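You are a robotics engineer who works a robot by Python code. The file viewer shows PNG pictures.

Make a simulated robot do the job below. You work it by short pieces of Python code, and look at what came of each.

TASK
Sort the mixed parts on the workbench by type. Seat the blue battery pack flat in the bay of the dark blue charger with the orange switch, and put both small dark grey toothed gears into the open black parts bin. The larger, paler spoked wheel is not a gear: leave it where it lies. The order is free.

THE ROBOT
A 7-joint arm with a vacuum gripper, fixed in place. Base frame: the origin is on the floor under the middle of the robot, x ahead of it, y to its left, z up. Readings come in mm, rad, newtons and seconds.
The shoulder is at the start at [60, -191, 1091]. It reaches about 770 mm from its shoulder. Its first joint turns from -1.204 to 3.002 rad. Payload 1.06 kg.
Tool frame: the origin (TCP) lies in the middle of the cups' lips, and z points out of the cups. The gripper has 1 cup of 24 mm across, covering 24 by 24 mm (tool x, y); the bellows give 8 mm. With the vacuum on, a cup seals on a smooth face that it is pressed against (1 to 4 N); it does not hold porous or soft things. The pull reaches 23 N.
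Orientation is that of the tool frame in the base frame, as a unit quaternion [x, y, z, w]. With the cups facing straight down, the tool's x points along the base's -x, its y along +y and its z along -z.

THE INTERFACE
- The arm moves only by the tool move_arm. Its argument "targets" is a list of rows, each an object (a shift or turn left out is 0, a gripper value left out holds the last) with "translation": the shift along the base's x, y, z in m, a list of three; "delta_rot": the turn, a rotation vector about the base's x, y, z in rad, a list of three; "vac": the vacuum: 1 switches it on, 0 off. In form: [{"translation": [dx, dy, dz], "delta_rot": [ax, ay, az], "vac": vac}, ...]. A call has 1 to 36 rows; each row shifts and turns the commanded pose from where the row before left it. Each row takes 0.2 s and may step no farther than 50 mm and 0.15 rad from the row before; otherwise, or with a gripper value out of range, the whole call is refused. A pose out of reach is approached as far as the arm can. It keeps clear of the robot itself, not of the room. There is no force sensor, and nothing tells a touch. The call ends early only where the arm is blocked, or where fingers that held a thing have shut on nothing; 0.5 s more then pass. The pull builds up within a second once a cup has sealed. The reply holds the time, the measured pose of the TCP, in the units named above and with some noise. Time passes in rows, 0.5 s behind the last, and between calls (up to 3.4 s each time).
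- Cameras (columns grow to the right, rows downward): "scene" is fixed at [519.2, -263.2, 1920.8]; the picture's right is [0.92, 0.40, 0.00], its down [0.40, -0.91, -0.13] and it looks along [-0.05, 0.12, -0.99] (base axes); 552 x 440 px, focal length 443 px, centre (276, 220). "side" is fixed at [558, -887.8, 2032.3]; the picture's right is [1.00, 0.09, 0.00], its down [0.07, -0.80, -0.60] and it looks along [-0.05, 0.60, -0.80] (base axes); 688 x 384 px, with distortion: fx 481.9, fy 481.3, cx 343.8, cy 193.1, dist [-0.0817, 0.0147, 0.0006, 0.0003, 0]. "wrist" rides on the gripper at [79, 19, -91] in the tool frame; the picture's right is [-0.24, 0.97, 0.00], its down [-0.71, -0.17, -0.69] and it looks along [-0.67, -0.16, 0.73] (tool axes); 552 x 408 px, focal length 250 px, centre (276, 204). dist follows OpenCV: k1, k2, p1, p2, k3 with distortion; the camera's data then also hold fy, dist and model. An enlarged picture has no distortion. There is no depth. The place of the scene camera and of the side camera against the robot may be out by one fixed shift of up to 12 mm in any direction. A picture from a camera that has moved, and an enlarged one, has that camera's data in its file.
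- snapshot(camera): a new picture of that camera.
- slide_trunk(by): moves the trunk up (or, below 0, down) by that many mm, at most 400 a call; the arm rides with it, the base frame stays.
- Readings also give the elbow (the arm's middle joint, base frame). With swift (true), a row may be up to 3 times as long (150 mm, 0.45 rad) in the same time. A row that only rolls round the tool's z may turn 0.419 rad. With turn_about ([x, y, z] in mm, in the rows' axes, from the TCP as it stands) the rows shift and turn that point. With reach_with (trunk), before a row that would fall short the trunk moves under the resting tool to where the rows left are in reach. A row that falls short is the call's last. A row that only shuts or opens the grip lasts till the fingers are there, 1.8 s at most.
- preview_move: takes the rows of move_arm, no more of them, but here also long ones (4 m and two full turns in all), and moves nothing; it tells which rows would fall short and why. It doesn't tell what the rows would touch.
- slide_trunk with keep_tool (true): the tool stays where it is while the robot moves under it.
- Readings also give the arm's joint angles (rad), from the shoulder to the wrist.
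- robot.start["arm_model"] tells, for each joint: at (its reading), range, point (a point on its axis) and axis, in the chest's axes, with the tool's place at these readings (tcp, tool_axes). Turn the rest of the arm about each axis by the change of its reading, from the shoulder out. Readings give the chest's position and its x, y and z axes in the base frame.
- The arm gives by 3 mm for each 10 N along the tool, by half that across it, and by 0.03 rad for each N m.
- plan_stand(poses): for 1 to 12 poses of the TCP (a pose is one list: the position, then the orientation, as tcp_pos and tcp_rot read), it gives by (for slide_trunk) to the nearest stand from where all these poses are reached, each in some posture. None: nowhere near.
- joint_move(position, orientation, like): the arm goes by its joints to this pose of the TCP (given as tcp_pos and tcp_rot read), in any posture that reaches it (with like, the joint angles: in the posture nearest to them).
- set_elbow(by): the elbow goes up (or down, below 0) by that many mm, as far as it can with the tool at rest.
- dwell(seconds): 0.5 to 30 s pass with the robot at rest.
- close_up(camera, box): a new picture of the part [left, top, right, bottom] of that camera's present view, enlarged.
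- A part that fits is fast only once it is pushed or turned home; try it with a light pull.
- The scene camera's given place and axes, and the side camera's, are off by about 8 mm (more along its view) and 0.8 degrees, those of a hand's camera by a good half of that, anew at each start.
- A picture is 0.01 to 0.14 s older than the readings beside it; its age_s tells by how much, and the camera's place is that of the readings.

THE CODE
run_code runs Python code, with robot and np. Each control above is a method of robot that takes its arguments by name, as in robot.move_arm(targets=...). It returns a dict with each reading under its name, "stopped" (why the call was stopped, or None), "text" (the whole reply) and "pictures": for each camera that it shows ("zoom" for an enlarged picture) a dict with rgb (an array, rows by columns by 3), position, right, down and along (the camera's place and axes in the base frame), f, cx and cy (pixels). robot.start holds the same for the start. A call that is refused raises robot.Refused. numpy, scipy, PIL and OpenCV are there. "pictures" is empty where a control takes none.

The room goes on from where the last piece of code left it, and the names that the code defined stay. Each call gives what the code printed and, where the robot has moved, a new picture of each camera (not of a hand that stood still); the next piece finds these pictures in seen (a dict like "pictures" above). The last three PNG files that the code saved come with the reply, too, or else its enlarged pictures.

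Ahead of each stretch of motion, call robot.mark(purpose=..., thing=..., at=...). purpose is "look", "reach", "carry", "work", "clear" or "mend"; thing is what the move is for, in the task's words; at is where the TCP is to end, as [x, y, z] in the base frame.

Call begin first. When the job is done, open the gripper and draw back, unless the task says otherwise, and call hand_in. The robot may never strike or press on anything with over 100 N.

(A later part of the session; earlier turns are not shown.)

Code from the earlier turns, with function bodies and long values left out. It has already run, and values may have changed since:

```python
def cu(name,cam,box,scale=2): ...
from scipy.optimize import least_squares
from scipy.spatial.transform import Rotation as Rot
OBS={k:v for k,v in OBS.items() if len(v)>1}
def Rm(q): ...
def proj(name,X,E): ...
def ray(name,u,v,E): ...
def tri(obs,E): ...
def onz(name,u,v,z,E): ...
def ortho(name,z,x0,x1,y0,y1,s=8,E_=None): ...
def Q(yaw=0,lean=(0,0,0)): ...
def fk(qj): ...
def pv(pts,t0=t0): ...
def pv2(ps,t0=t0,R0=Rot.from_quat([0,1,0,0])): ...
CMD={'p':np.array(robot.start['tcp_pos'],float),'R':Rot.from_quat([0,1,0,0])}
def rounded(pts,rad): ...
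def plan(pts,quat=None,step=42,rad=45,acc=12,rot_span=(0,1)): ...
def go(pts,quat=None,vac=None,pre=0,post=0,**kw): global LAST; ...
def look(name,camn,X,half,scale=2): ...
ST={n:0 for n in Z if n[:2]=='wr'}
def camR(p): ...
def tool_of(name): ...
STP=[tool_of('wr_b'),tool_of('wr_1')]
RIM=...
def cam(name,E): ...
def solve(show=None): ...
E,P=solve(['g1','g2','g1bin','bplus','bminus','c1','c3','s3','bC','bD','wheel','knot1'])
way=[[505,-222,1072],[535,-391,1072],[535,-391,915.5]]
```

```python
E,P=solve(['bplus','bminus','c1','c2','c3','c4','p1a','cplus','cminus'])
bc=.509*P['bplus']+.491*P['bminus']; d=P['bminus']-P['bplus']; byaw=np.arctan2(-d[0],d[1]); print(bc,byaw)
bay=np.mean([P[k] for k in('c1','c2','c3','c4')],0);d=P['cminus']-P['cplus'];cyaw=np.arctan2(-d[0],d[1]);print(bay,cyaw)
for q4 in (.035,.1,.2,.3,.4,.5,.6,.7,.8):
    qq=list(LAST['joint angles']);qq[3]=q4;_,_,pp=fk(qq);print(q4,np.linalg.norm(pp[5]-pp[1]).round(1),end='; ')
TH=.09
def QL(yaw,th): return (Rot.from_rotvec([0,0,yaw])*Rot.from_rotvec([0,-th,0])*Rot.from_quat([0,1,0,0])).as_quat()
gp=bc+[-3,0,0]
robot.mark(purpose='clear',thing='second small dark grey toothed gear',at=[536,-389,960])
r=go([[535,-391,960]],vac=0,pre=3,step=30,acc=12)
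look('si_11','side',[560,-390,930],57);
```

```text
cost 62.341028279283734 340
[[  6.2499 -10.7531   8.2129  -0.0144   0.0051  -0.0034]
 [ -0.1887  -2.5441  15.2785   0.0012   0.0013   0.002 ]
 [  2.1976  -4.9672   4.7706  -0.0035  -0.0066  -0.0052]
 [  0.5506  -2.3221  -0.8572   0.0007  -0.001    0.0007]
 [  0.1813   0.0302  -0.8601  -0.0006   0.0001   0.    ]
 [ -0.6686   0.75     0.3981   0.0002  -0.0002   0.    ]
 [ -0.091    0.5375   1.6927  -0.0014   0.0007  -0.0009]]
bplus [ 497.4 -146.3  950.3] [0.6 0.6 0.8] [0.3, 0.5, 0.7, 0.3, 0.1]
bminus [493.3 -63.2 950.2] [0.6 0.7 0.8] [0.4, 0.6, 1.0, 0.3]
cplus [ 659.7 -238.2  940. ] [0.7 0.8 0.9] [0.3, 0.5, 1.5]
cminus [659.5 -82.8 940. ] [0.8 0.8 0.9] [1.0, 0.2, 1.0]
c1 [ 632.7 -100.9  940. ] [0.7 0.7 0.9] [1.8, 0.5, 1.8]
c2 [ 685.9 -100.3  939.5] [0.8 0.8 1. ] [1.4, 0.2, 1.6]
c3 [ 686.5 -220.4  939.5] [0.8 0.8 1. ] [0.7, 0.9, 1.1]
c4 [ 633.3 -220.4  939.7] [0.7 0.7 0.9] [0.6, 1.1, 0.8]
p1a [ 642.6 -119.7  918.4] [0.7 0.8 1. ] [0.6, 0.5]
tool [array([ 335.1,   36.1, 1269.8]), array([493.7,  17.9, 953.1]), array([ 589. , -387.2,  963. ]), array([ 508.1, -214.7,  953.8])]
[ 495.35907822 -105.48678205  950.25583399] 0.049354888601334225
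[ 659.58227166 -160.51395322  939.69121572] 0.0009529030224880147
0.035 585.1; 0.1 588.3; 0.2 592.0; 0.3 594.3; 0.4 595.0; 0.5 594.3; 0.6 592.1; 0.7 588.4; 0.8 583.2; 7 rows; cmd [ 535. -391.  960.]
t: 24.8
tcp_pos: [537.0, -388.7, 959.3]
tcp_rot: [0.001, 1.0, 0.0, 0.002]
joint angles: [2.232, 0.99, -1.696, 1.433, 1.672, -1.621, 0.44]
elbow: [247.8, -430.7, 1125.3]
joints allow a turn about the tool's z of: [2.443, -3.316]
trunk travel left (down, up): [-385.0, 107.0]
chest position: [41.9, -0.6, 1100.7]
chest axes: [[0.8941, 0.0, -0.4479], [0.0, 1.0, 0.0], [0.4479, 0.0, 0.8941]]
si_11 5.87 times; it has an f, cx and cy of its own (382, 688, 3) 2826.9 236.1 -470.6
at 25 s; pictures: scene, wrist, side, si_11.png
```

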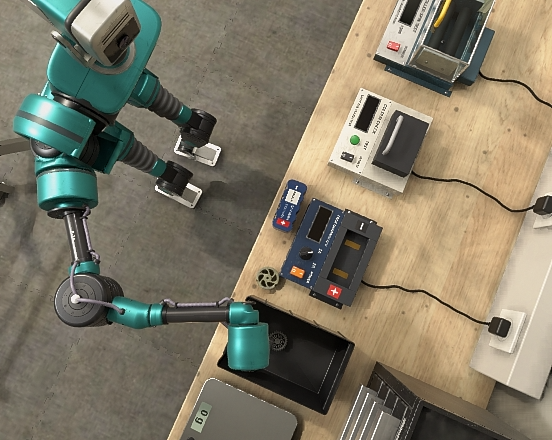

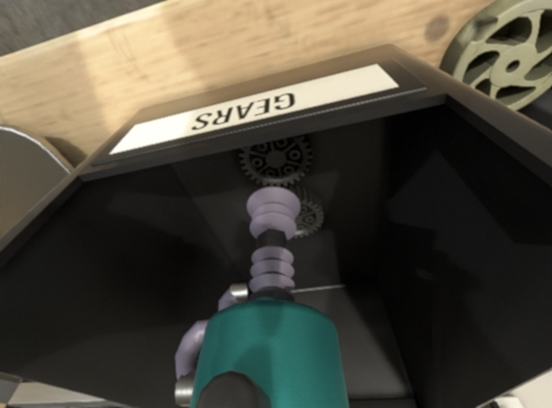

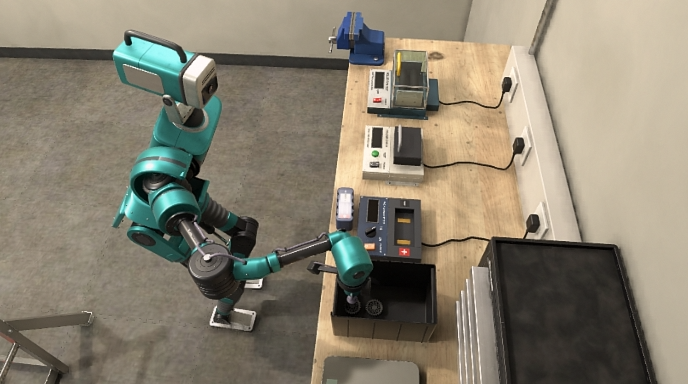

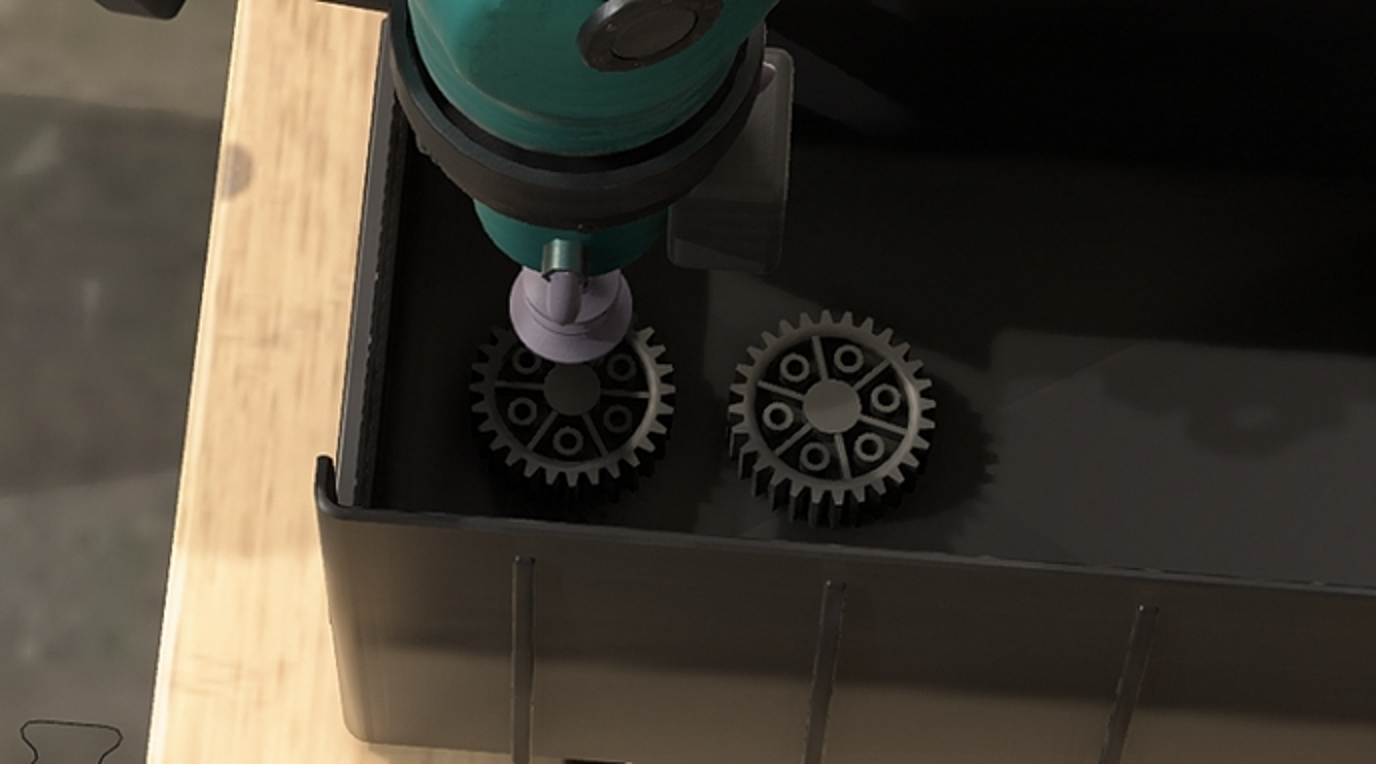

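```python
robot.mark(purpose='reach',thing='blue battery pack',at=[round(float(v),1) for v in gp])
tx,ty=gp[0]-.7,gp[1]-1.8
way=[[535,-390,1064],[515,-262,1064],[tx,ty,1035],[tx,ty,985]]
print(plan(way,rad=50,step=48)[1].round())
r=go(way,quat=QL(byaw,TH),rad=50,step=48,rot_span=(.25,.9))
look('wr_12','wrist',bc+[10,0,0],150);look('si_12','side',bc+[15,0,10],57);look('sc_12','scene',bc+[15,0,10],46);print(tool_of('wr_12')[0])
print([(k,proj('wr_12',P[k],E).round()) for k in ('bplus','bminus','bA','bB','bC','bD','s1','s2')])
```

```text
[[ 535. -391.  960.]
 [ 535. -391.  967.]
 [ 535. -391.  984.]
 [ 535. -390. 1013.]
 [ 533. -379. 1051.]
 [ 527. -338. 1064.]
 [ 520. -294. 1064.]
 [ 513. -250. 1060.]
 [ 507. -207. 1054.]
 [ 500. -163. 1046.]
 [ 495. -126. 1032.]
 [ 492. -110. 1009.]
 [ 492. -107.  992.]
 [ 492. -107.  985.]]
13 rows; cmd [ 491.7 -107.3  985. ]
t: 27.8
tcp_pos: [492.4, -104.4, 984.7]
tcp_rot: [-0.025, 0.999, 0.0, 0.042]
joint angles: [2.299, 0.632, -1.658, 1.916, 1.714, -1.538, 1.227]
elbow: [310.2, -347.2, 1156.6]
joints allow a turn about the tool's z of: [1.745, -4.189]
trunk travel left (down, up): [-385.0, 107.0]
chest position: [41.8, -0.6, 1101.3]
chest axes: [[0.8945, 0.0, -0.4471], [0.0, 1.0, 0.0], [0.4471, 0.0, 0.8945]]
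wr_12 1.84 times; it has an f, cx and cy of its own (408, 552, 3) 459.3 276.0 249.9
si_12 6.03 times; it has an f, cx and cy of its own (382, 688, 3) 2904.5 306.6 140.3
sc_12 5.95 times; it has an f, cx and cy of its own (440, 552, 3) 2635.4 157.1 297.3
[ 491.81912902 -104.99306275  983.64572173]
[('bplus', array([299., 410.])), ('bminus', array([823., 308.])), ('bA', array([294., 337.])), ('bB', array([364., 461.])), ('bC', array([300., 474.])), ('bD', array([222., 353.])), ('s1', array([763., 481.])), ('s2', array([768., 668.]))]
at 28 s; pictures: scene, wrist, side, wr_12.png, si_12.png, sc_12.png
```

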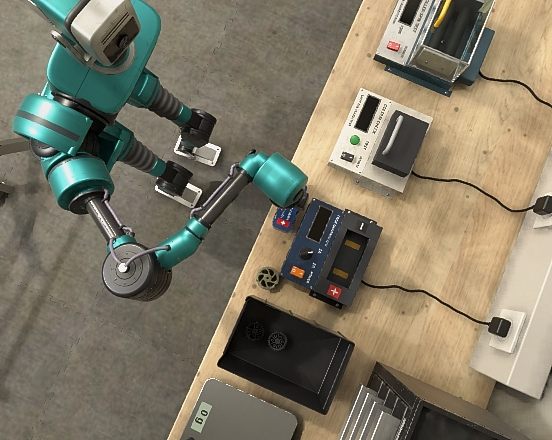

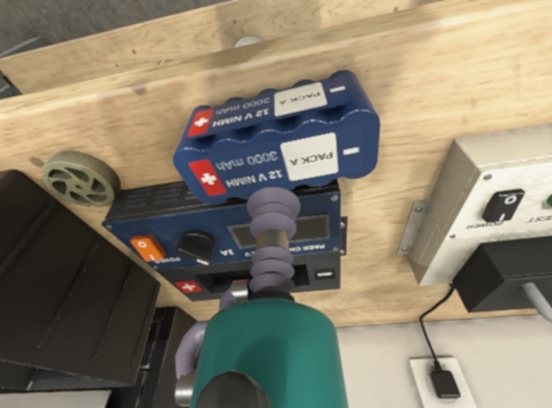

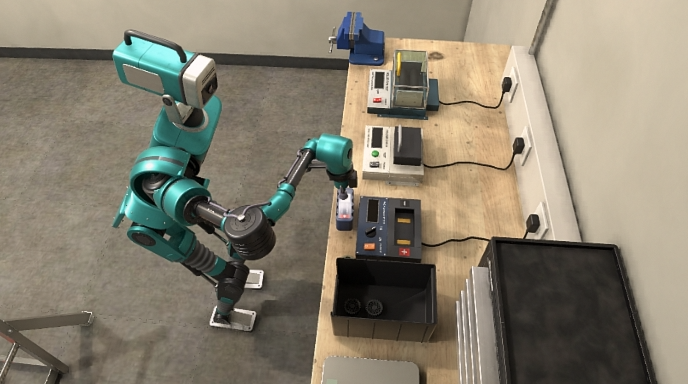

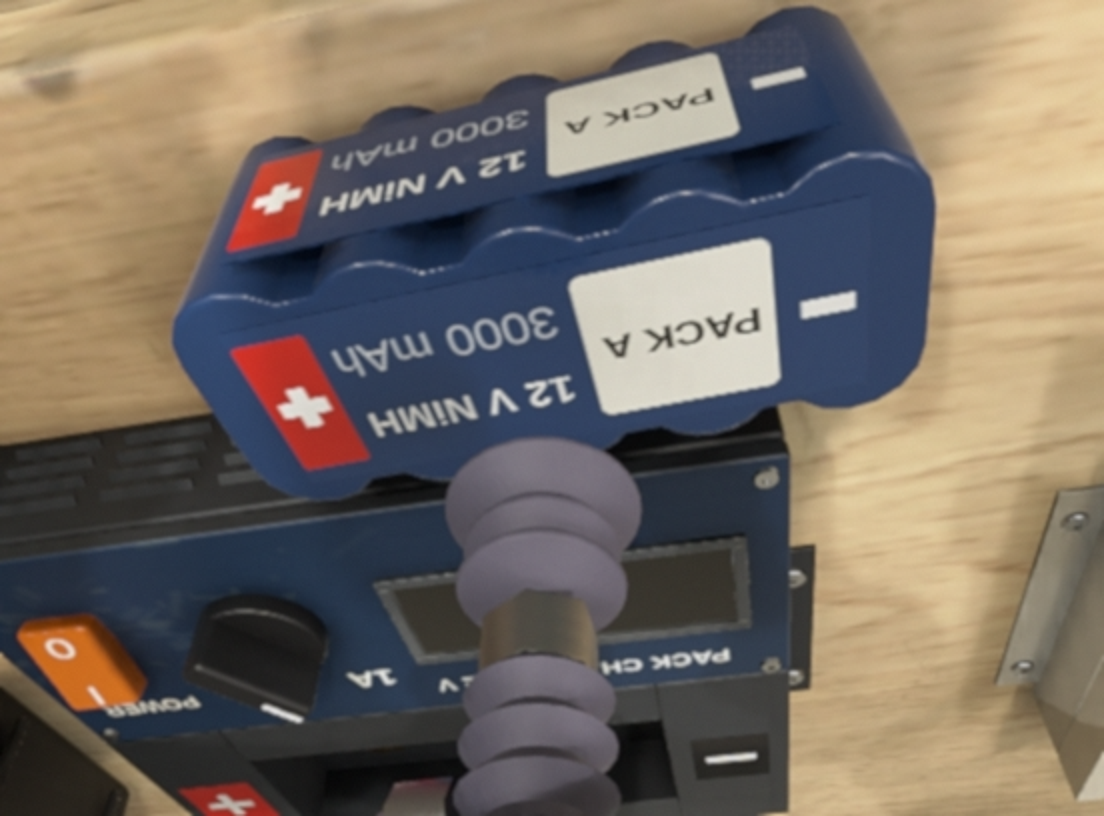

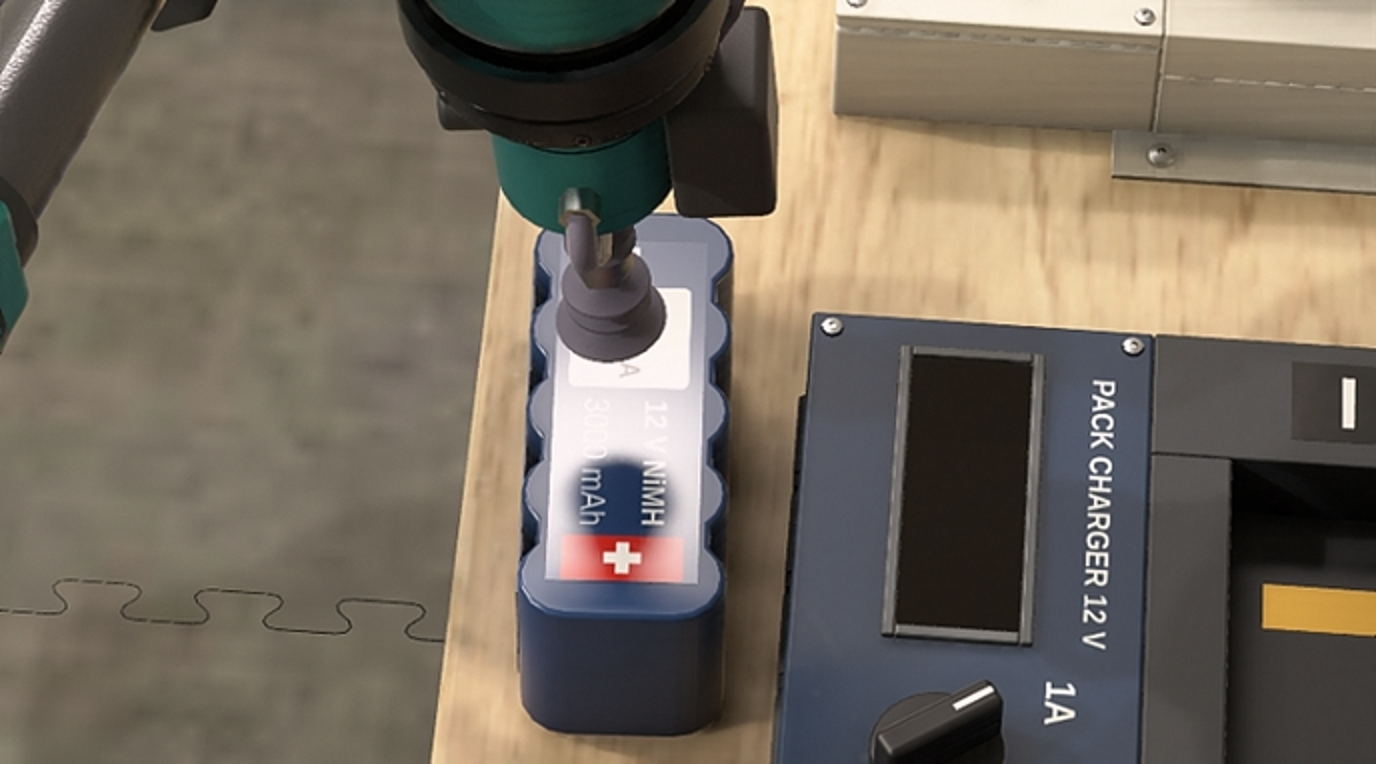

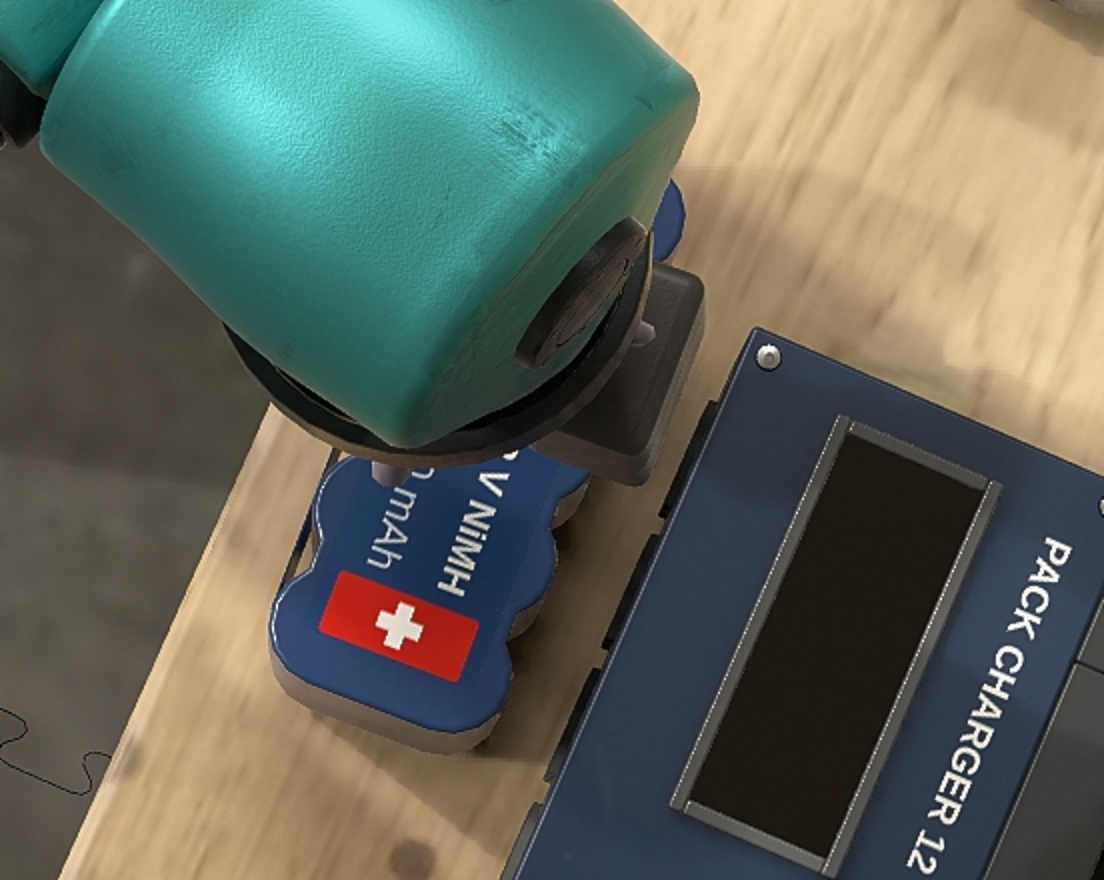

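```python
ST['wr_12']=4;STP.append(tool_of('wr_12'))
for k,uv in {'bplus':(305,407.5),'bminus':(828.5,305.5),'bA':(302,334),'bB':(370,459),'bC':(306,472),'bD':(230,349),'s1':(767,478),'s2':(771,666),'cminus':(731,758),'cplus':(232,804),'swO':(60,649),'ts3':(1075,521)}.items(): OBS[k].append(('wr_12',)+uv)
OBS['splus']=[('wr_b',279,352),('wr_12',276.5,198)];OBS['sminus']=[('wr_b',733.5,225),('wr_12',778.5,78.5)]
RIM.append(('si_12',4,[(555.5,318),(666.5,315),(610,361.5)]))
E,P=solve(['bplus','bminus','splus','sminus','c1','c3','cplus','cminus'])
bc=.509*P['bplus']+.491*P['bminus'];gp=bc+[-3,0,0];tool=STP[4][0]+E[7,:3];dl=gp-tool+[0,0,-3];print(bc,dl)
assert np.abs(dl[:2]).max()<4 and -42<dl[2]<-30
robot.mark(purpose='reach',thing='blue battery pack',at=[round(float(v),1) for v in gp+[0,0,-2]])
r=go([CMD['p']+dl],vac=1,step=14,acc=5,post=2)
look('wr_13','wrist',bc,170);look('si_13','side',bc+[15,0,10],57);print(tool_of('wr_13')[0])
```

```text
cost 67.6342012595757 381
[[  6.7524 -11.106    8.7001  -0.0146   0.0047  -0.0034]
 [  0.2833  -2.9166  15.8711   0.0009   0.001    0.0021]
 [  2.2033  -4.9654   4.8337  -0.0034  -0.0068  -0.0053]
 [  0.7096  -2.0459  -1.2004   0.0007  -0.0009   0.0008]
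 [  0.2215   0.2442  -1.1724  -0.0009   0.0006   0.0002]
 [ -0.609    0.8783   0.4469   0.0002  -0.0002   0.    ]
 [ -0.0535   0.776    1.4385  -0.0012   0.0005  -0.001 ]
 [ -0.2804  -0.6476   0.564    0.      -0.0003  -0.0002]]
bplus [ 497.4 -146.1  950. ] [0.5 0.6 0.7] [0.3, 0.5, 0.6, 0.3, 0.1, 0.3]
bminus [493.3 -63.  949.9] [0.6 0.6 0.7] [0.2, 0.8, 0.9, 0.3, 0.7]
cplus [ 659.7 -238.   939.7] [0.7 0.8 0.8] [0.3, 0.5, 1.6, 0.4]
cminus [659.6 -82.7 939.8] [0.7 0.7 0.8] [0.8, 0.2, 1.0, 0.8]
c1 [ 632.7 -100.7  939.7] [0.7 0.7 0.8] [1.9, 0.5, 1.8]
c3 [ 686.5 -220.2  939.2] [0.7 0.8 0.8] [0.7, 0.9, 1.2]
splus [ 473.9 -145.8  925.6] [3.6 3.2 7.1] [1.1, 1.0]
sminus [469.6 -65.9 925.9] [0.7 0.6 1. ] [0.4, 0.4]
tool [array([ 335.2,   36.4, 1269.5]), array([493.7,  18.1, 952.8]), array([ 589.1, -387.1,  963. ]), array([ 508.2, -214.5,  953.5]), array([ 491.5, -105.6,  984.2])]
[ 495.41673565 -105.27687205  949.96716302] [  0.87801187   0.36377558 -37.24251823]
8 rows; cmd [ 492.5 -106.9  947.8]
t: 29.4
tcp_pos: [495.0, -103.7, 950.1]
tcp_rot: [-0.025, 0.999, 0.0, 0.042]
joint angles: [2.231, 0.634, -1.689, 1.93, 1.637, -1.487, 1.237]
elbow: [319.6, -345.0, 1139.9]
joints allow a turn about the tool's z of: [1.745, -4.189]
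trunk travel left (down, up): [-385.0, 107.0]
chest position: [41.5, 0.4, 1099.6]
chest axes: [[0.8947, 0.0, -0.4467], [0.0, 1.0, -0.0001], [0.4467, 0.0, 0.8947]]
wr_13 1.62 times; it has an f, cx and cy of its own (408, 552, 3) 404.6 282.5 194.3
si_13 6.03 times; it has an f, cx and cy of its own (382, 688, 3) 2904.5 306.6 140.3
[ 495.3404733  -104.68522111  947.7707569 ]
at 29 s; pictures: scene, wrist, side, wr_13.png, si_13.png
```

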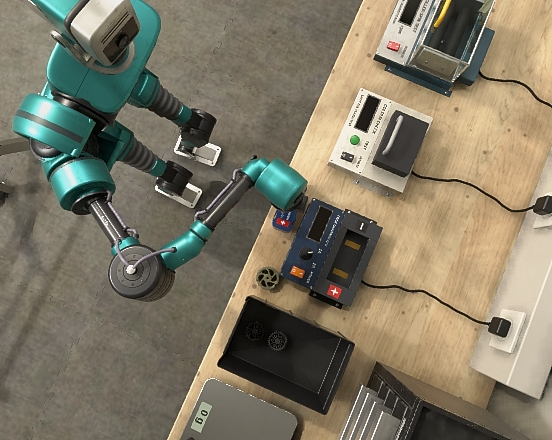

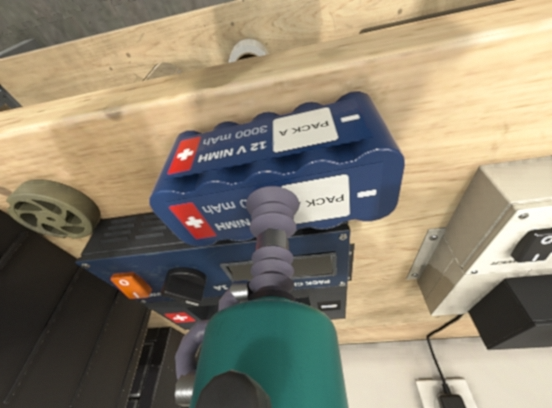

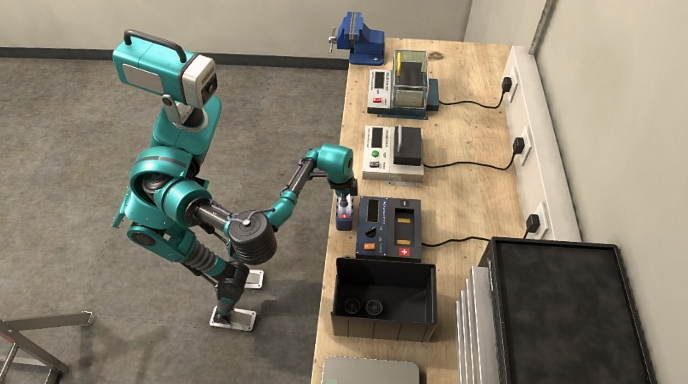

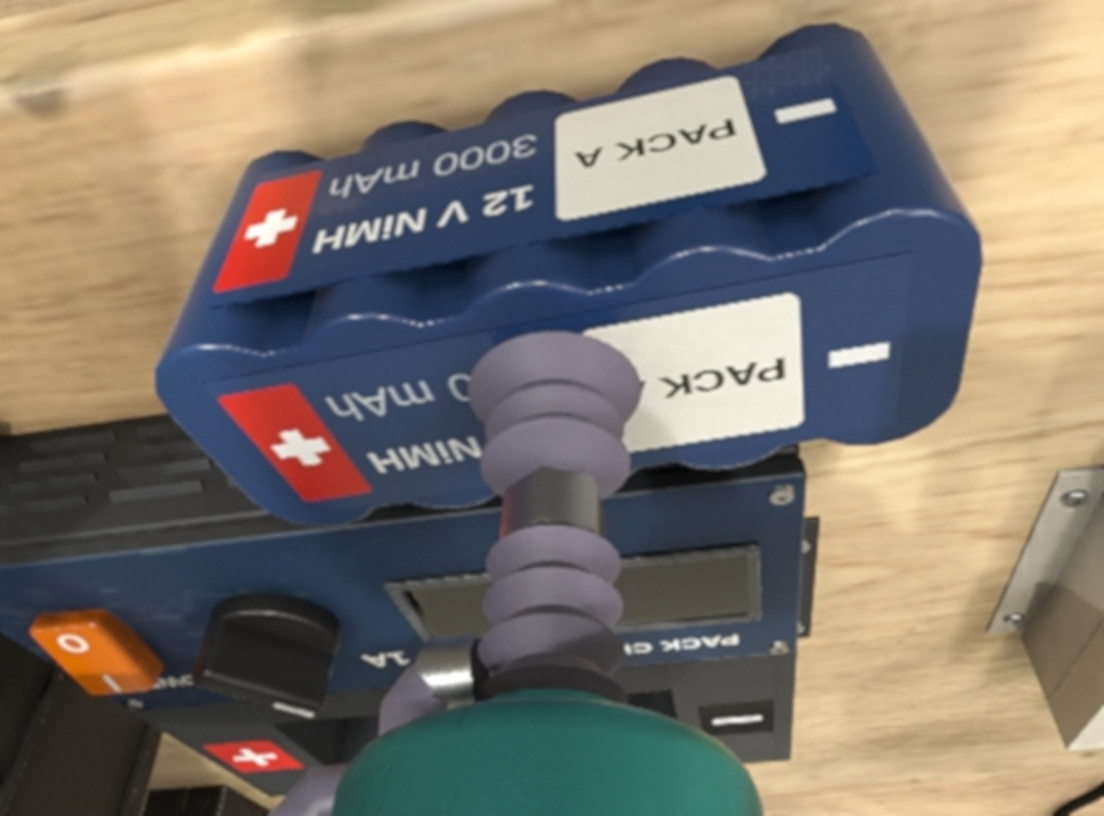

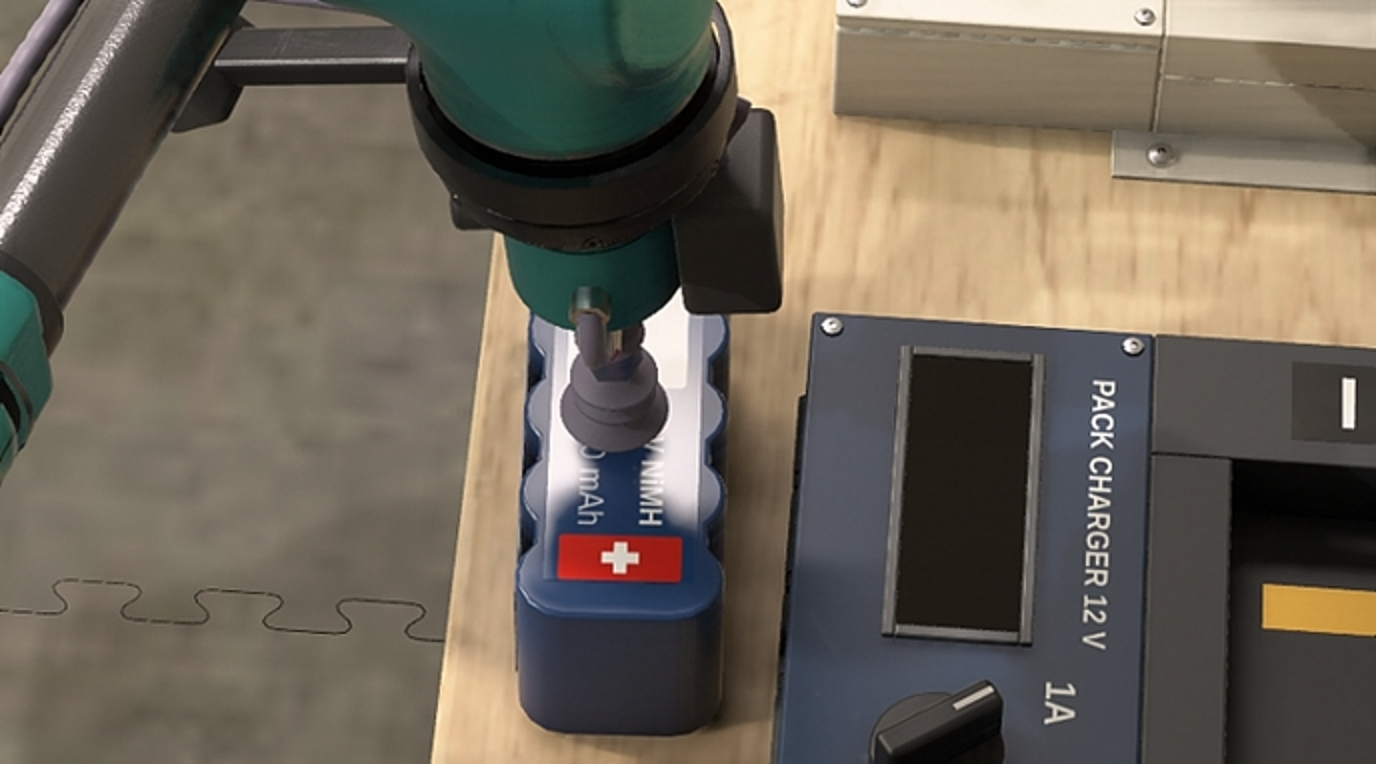

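```python
robot.mark(purpose='carry',thing='blue battery pack',at=[656.5,-160.3,968])
r=go([CMD['p']+[-1,0,35]],step=14,acc=4)
look('wr_14','wrist',CMD['p'],170);look('si_14','side',CMD['p']+[15,0,-10],57);look('sc_14','scene',CMD['p']+[15,0,-10],46);print(tool_of('wr_14')[0])
```

```text
6 rows; cmd [ 491.5 -106.9  982.8]
t: 31.0
tcp_pos: [493.0, -105.8, 981.6]
tcp_rot: [-0.025, 0.999, 0.002, 0.044]
joint angles: [2.302, 0.634, -1.667, 1.922, 1.71, -1.525, 1.227]
elbow: [311.4, -345.2, 1157.8]
joints allow a turn about the tool's z of: [1.745, -4.189]
trunk travel left (down, up): [-385.0, 107.0]
chest position: [42.9, 0.7, 1098.9]
chest axes: [[0.8939, 0.0, -0.4483], [0.0, 1.0, 0.0], [0.4483, 0.0, 0.8939]]
wr_14 1.62 times; it has an f, cx and cy of its own (408, 552, 3) 405.8 287.4 199.9
si_14 5.96 times; it has an f, cx and cy of its own (382, 688, 3) 2872.2 312.8 155.8
sc_14 5.95 times; it has an f, cx and cy of its own (440, 552, 3) 2635.4 169.0 303.2
[ 494.28207046 -105.5044771   980.48761818]
at 31 s; pictures: scene, wrist, side, wr_14.png, si_14.png, sc_14.png
```

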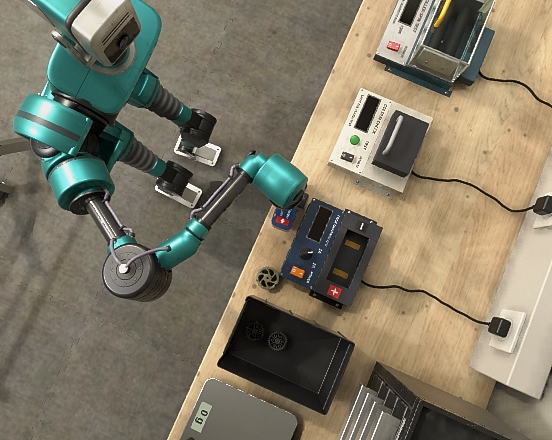

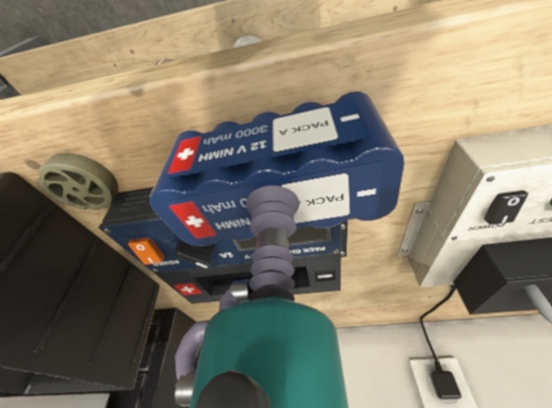

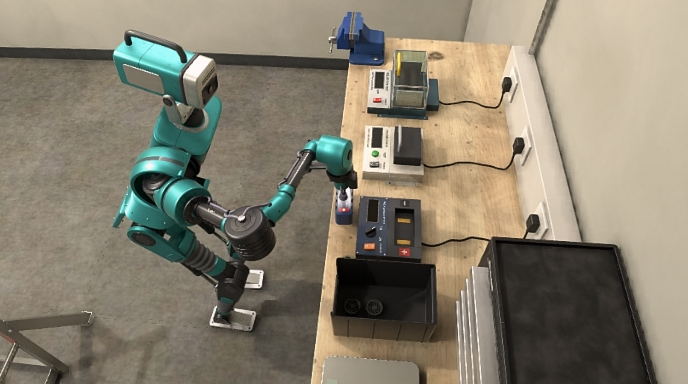

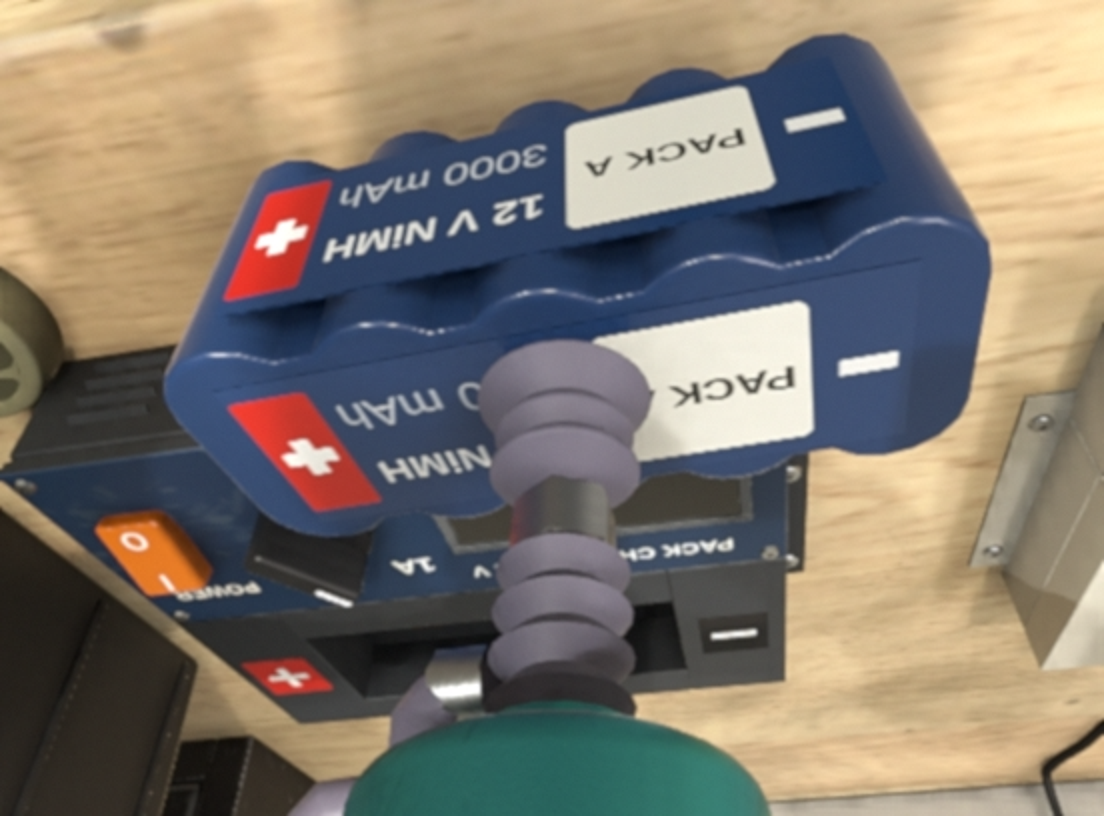

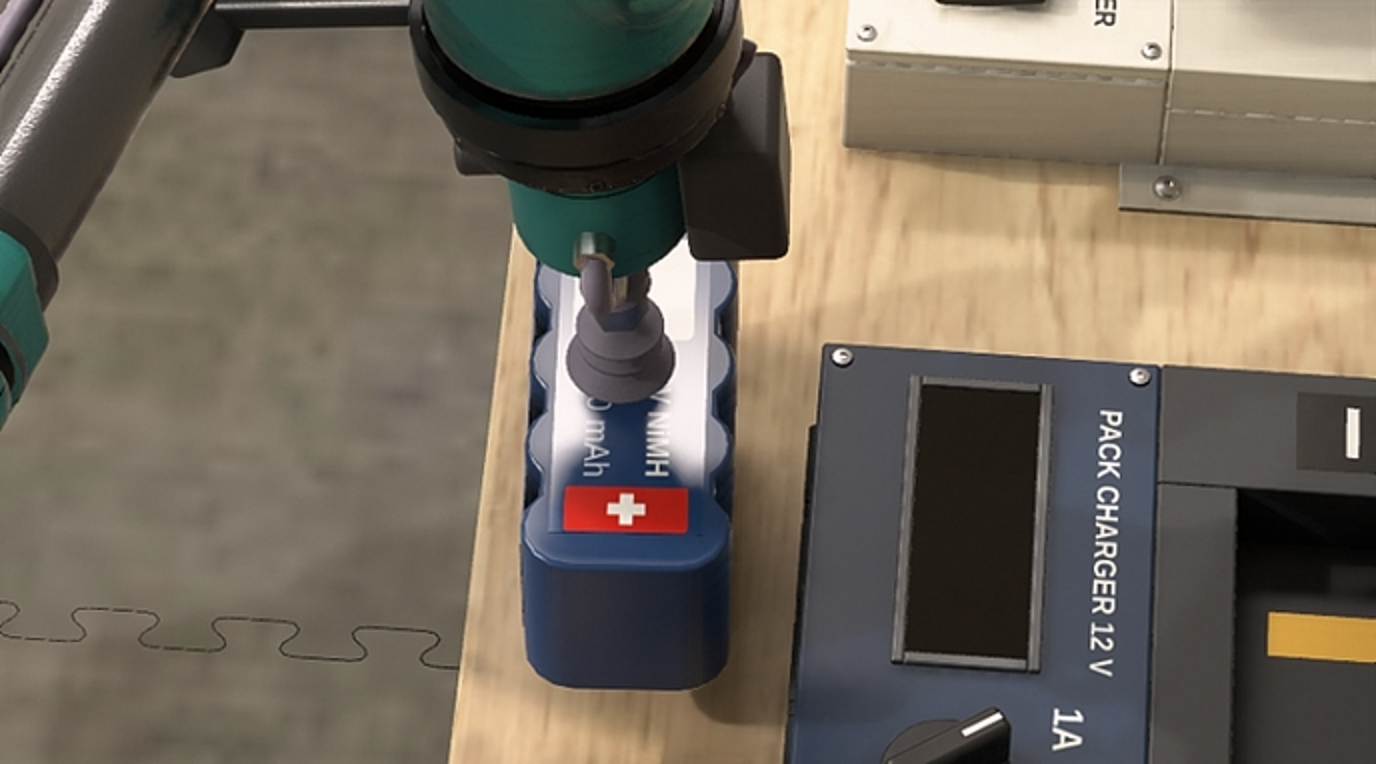

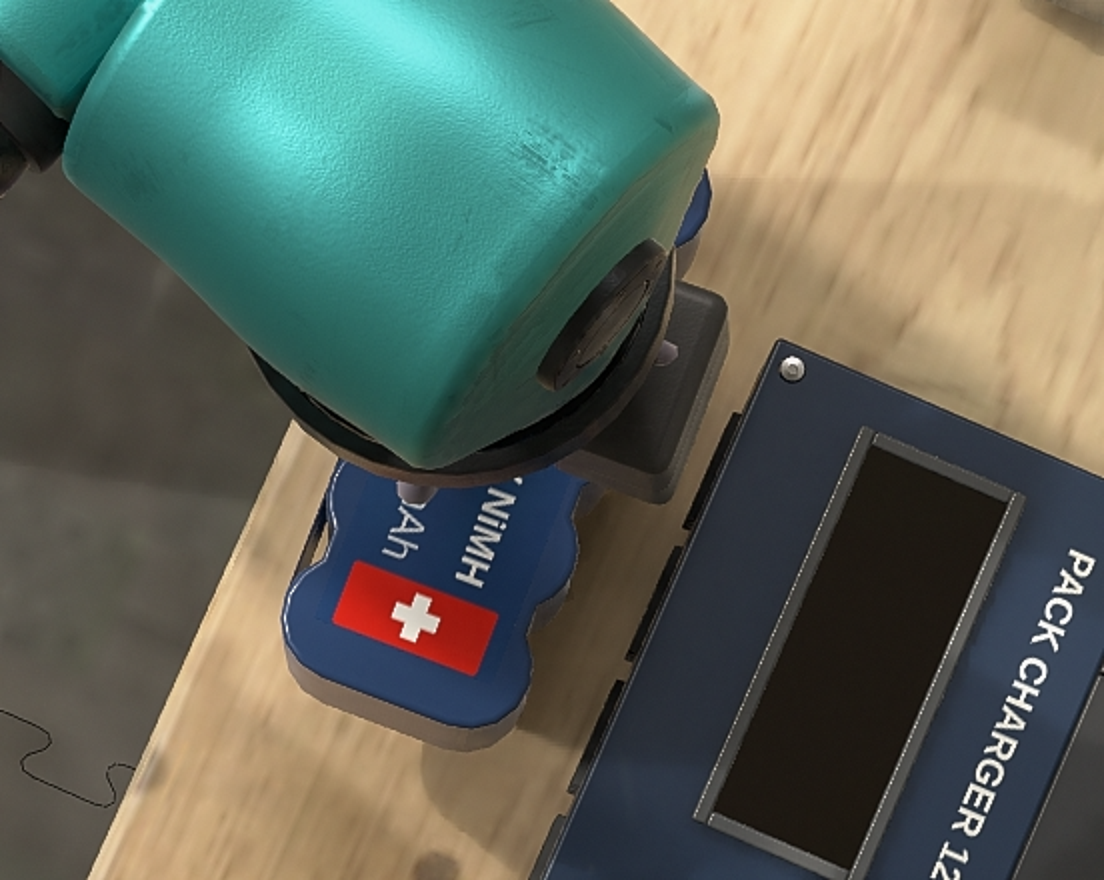

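```python
d=P['bminus']-P['bplus']; byaw0=np.arctan2(-d[0],d[1]); Rb0=Rot.from_rotvec([0,0,byaw0]).as_matrix()
BM={k:(P[k]-bc)@Rb0 for k in ('bplus','bminus','bA','bB','bC','bD','splus','sminus')}
# side plus: put on the same side plane as side minus
c,dv=ray('wr_12',276.5,198,E); cl=(c-bc)@Rb0; dl_=dv@Rb0; BM['splus']=cl+dl_*(BM['sminus'][0]-cl[0])/dl_[0]
print({k:v.round(1) for k,v in BM.items()})
def batfit(wn,bobs,sobs):
    for n in wn: ST[n]=len(E)-3
    del STP[len(E)-3:]; STP.append(tool_of(wn[0])); t=STP[-1][0]
    def res(x):
        En=np.vstack([E,x[6:]]); R=Rot.from_rotvec(x[3:6]).as_matrix()
        r=[x[6:]/np.array([1.2,1.2,1.2,.002,.002,.002])]
        for k,n,u,v in bobs: r.append((proj(n,x[:3]+R@BM[k],En)-[u,v])/1.2)
        for k,n,u,v in sobs: r.append((proj(n,P[k],En)-[u,v])/1.2)
        return np.concatenate(r)
    s=least_squares(res,np.r_[t,np.zeros(9)],x_scale=[1,1,1,.01,.01,.01]*2,loss='soft_l1',f_scale=2)
    print('bat top centre',s.x[:3].round(1),'rot',s.x[3:6].round(4),'tool',(t+s.x[6:9]).round(1),'res',np.abs(s.fun[6:]).reshape(-1,2).max(1).round(1))
    for n in wn: del ST[n]
    STP.pop(); return s.x[:3],s.x[3:6]
bp,br=batfit(['wr_14'],[('bplus','wr_14',310,457),('bminus','wr_14',868.5,363.5),('splus','wr_14',281,237),('sminus','wr_14',815,120.5),('bA','wr_14',304,391),('bB','wr_14',382,503),('bC','wr_14',314,512),('bD','wr_14',227,405),('bplus','sc_14',415,617.5),('bplus','si_14',626,509.5)],
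 [('cminus','wr_14',734,634.5),('cplus','wr_14',288,677),('swO','wr_14',134.5,541),('s3','wr_14',27,487),('s2','wr_14',770,553),('ts3','wr_14',1041,423)])
bay=np.mean([P[k] for k in('c1','c2','c3','c4')],0);d=P['cminus']-P['cplus'];cyaw=np.arctan2(-d[0],d[1]);print(bay,cyaw,(P['cminus']+P['cplus'])/2)
off=bp-CMD['p'];print('off',off)
Rn=Rot.from_rotvec([0,0,cyaw-br[2]])*CMD['R']
tgt=np.r_[bay[:2]-off[:2],bay[2]+11+50-off[2]];print(tgt)
way=[[CMD['p'][0]+2,CMD['p'][1],1034],[632,tgt[1]+3,1032],tgt]
rows,X,_=plan(way,Rn.as_quat(),rad=40,step=26,acc=5,rot_span=(.15,.85));print(X.round());print(robot.preview_move(targets=rows)['text'])
```

```text
{'bplus': array([  0. , -40.9,   0. ]), 'bminus': array([ 0. , 42.4, -0. ]), 'bA': array([-13.8, -35.1,  -0.1]), 'bB': array([ 13.5, -35.1,   0.2]), 'bC': array([ 13.8, -47. ,   0.2]), 'bD': array([-13.7, -47. ,  -0.1]), 'splus': array([-23.9, -39.1, -23.9]), 'sminus': array([-23.9,  40.6, -24.1])}
bat top centre [ 493.6 -106.   980.8] rot [-0.001  -0.0123  0.046 ] tool [ 492.2 -106.   981.1] res [0.7 0.2 0.3 0.4 0.9 1.1 1.1 0.1 0.3 1.1 0.9 1.1 0.  2.2 0.8 1.1]
[ 659.6129836  -160.31690128  939.39269406] 0.0011059089443979642 [ 659.64466173 -160.33261853  939.73239523]
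off [ 2.1000627   0.89485318 -1.96327735]
[ 657.5129209  -161.21175445 1002.35597141]
[[ 492. -107.  983.]
 [ 492. -107.  986.]
 [ 492. -107.  993.]
 [ 493. -107. 1005.]
 [ 500. -109. 1020.]
 [ 516. -115. 1032.]
 [ 539. -124. 1033.]
 [ 562. -132. 1033.]
 [ 585. -141. 1033.]
 [ 607. -149. 1031.]
 [ 627. -155. 1026.]
 [ 642. -159. 1018.]
 [ 651. -160. 1010.]
 [ 656. -161. 1004.]
 [ 658. -161. 1002.]]
every row is in reach
at 31 s; pictures: scene, wrist, side
```

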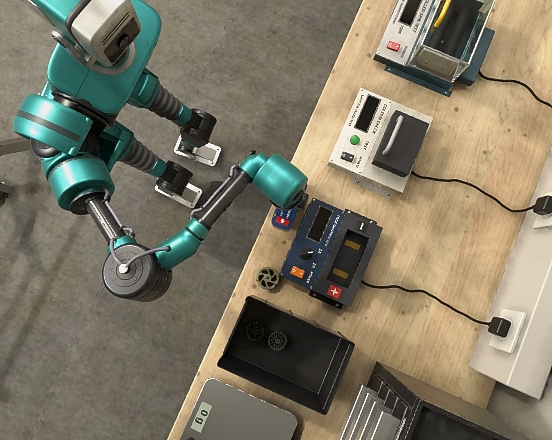

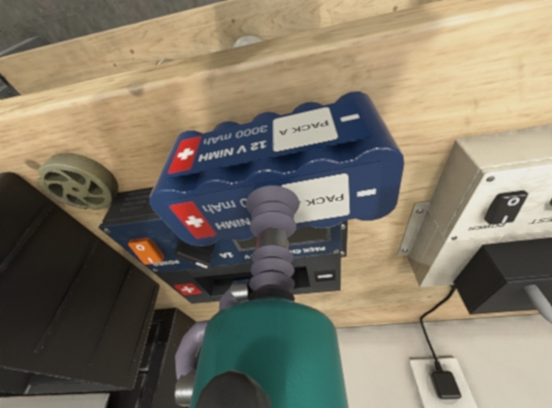

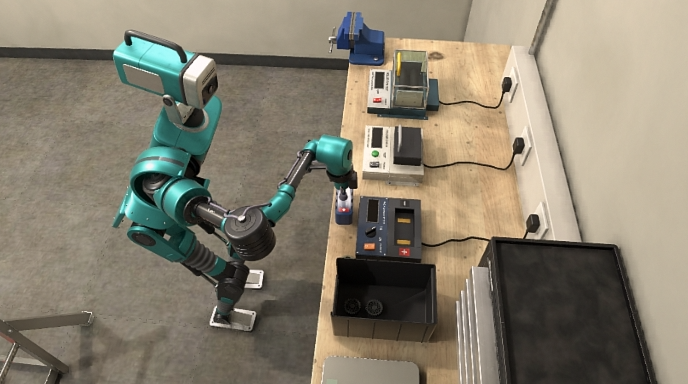

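```python
robot.mark(purpose='carry',thing='blue battery pack',at=[657.5,-160.3,968])
r=go(way,Rn.as_quat(),rad=40,step=26,acc=5,rot_span=(.15,.85))
look('wr_15','wrist',CMD['p']+[0,0,-25],190);look('si_15','side',bay+[0,0,20],57);look('sc_15','scene',bay+[0,0,20],56);print(tool_of('wr_15')[0])
```

```text
14 rows; cmd [ 657.5 -161.2 1002.4]
t: 34.2
tcp_pos: [658.9, -158.7, 1000.7]
tcp_rot: [-0.002, 0.999, 0.001, 0.045]
joint angles: [2.218, 0.166, -1.634, 0.66, 1.665, -1.614, 0.487]
elbow: [358.0, -212.9, 1144.7]
joints allow a turn about the tool's z of: [2.443, -3.491]
trunk travel left (down, up): [-385.0, 107.0]
chest position: [43.1, 0.6, 1098.7]
chest axes: [[0.8936, 0.0, -0.4489], [0.0, 1.0, 0.0001], [0.4489, -0.0001, 0.8936]]
wr_15 1.45 times; it has an f, cx and cy of its own (408, 552, 3) 362.9 283.3 251.2
si_15 5.93 times; it has an f, cx and cy of its own (382, 688, 3) 2857.0 -20.8 18.7
sc_15 4.89 times; it has an f, cx and cy of its own (440, 552, 3) 2166.9 -80.9 34.2
[ 658.67281808 -160.40646452 1000.82810008]
at 34 s; pictures: scene, wrist, side, wr_15.png, si_15.png, sc_15.png
```

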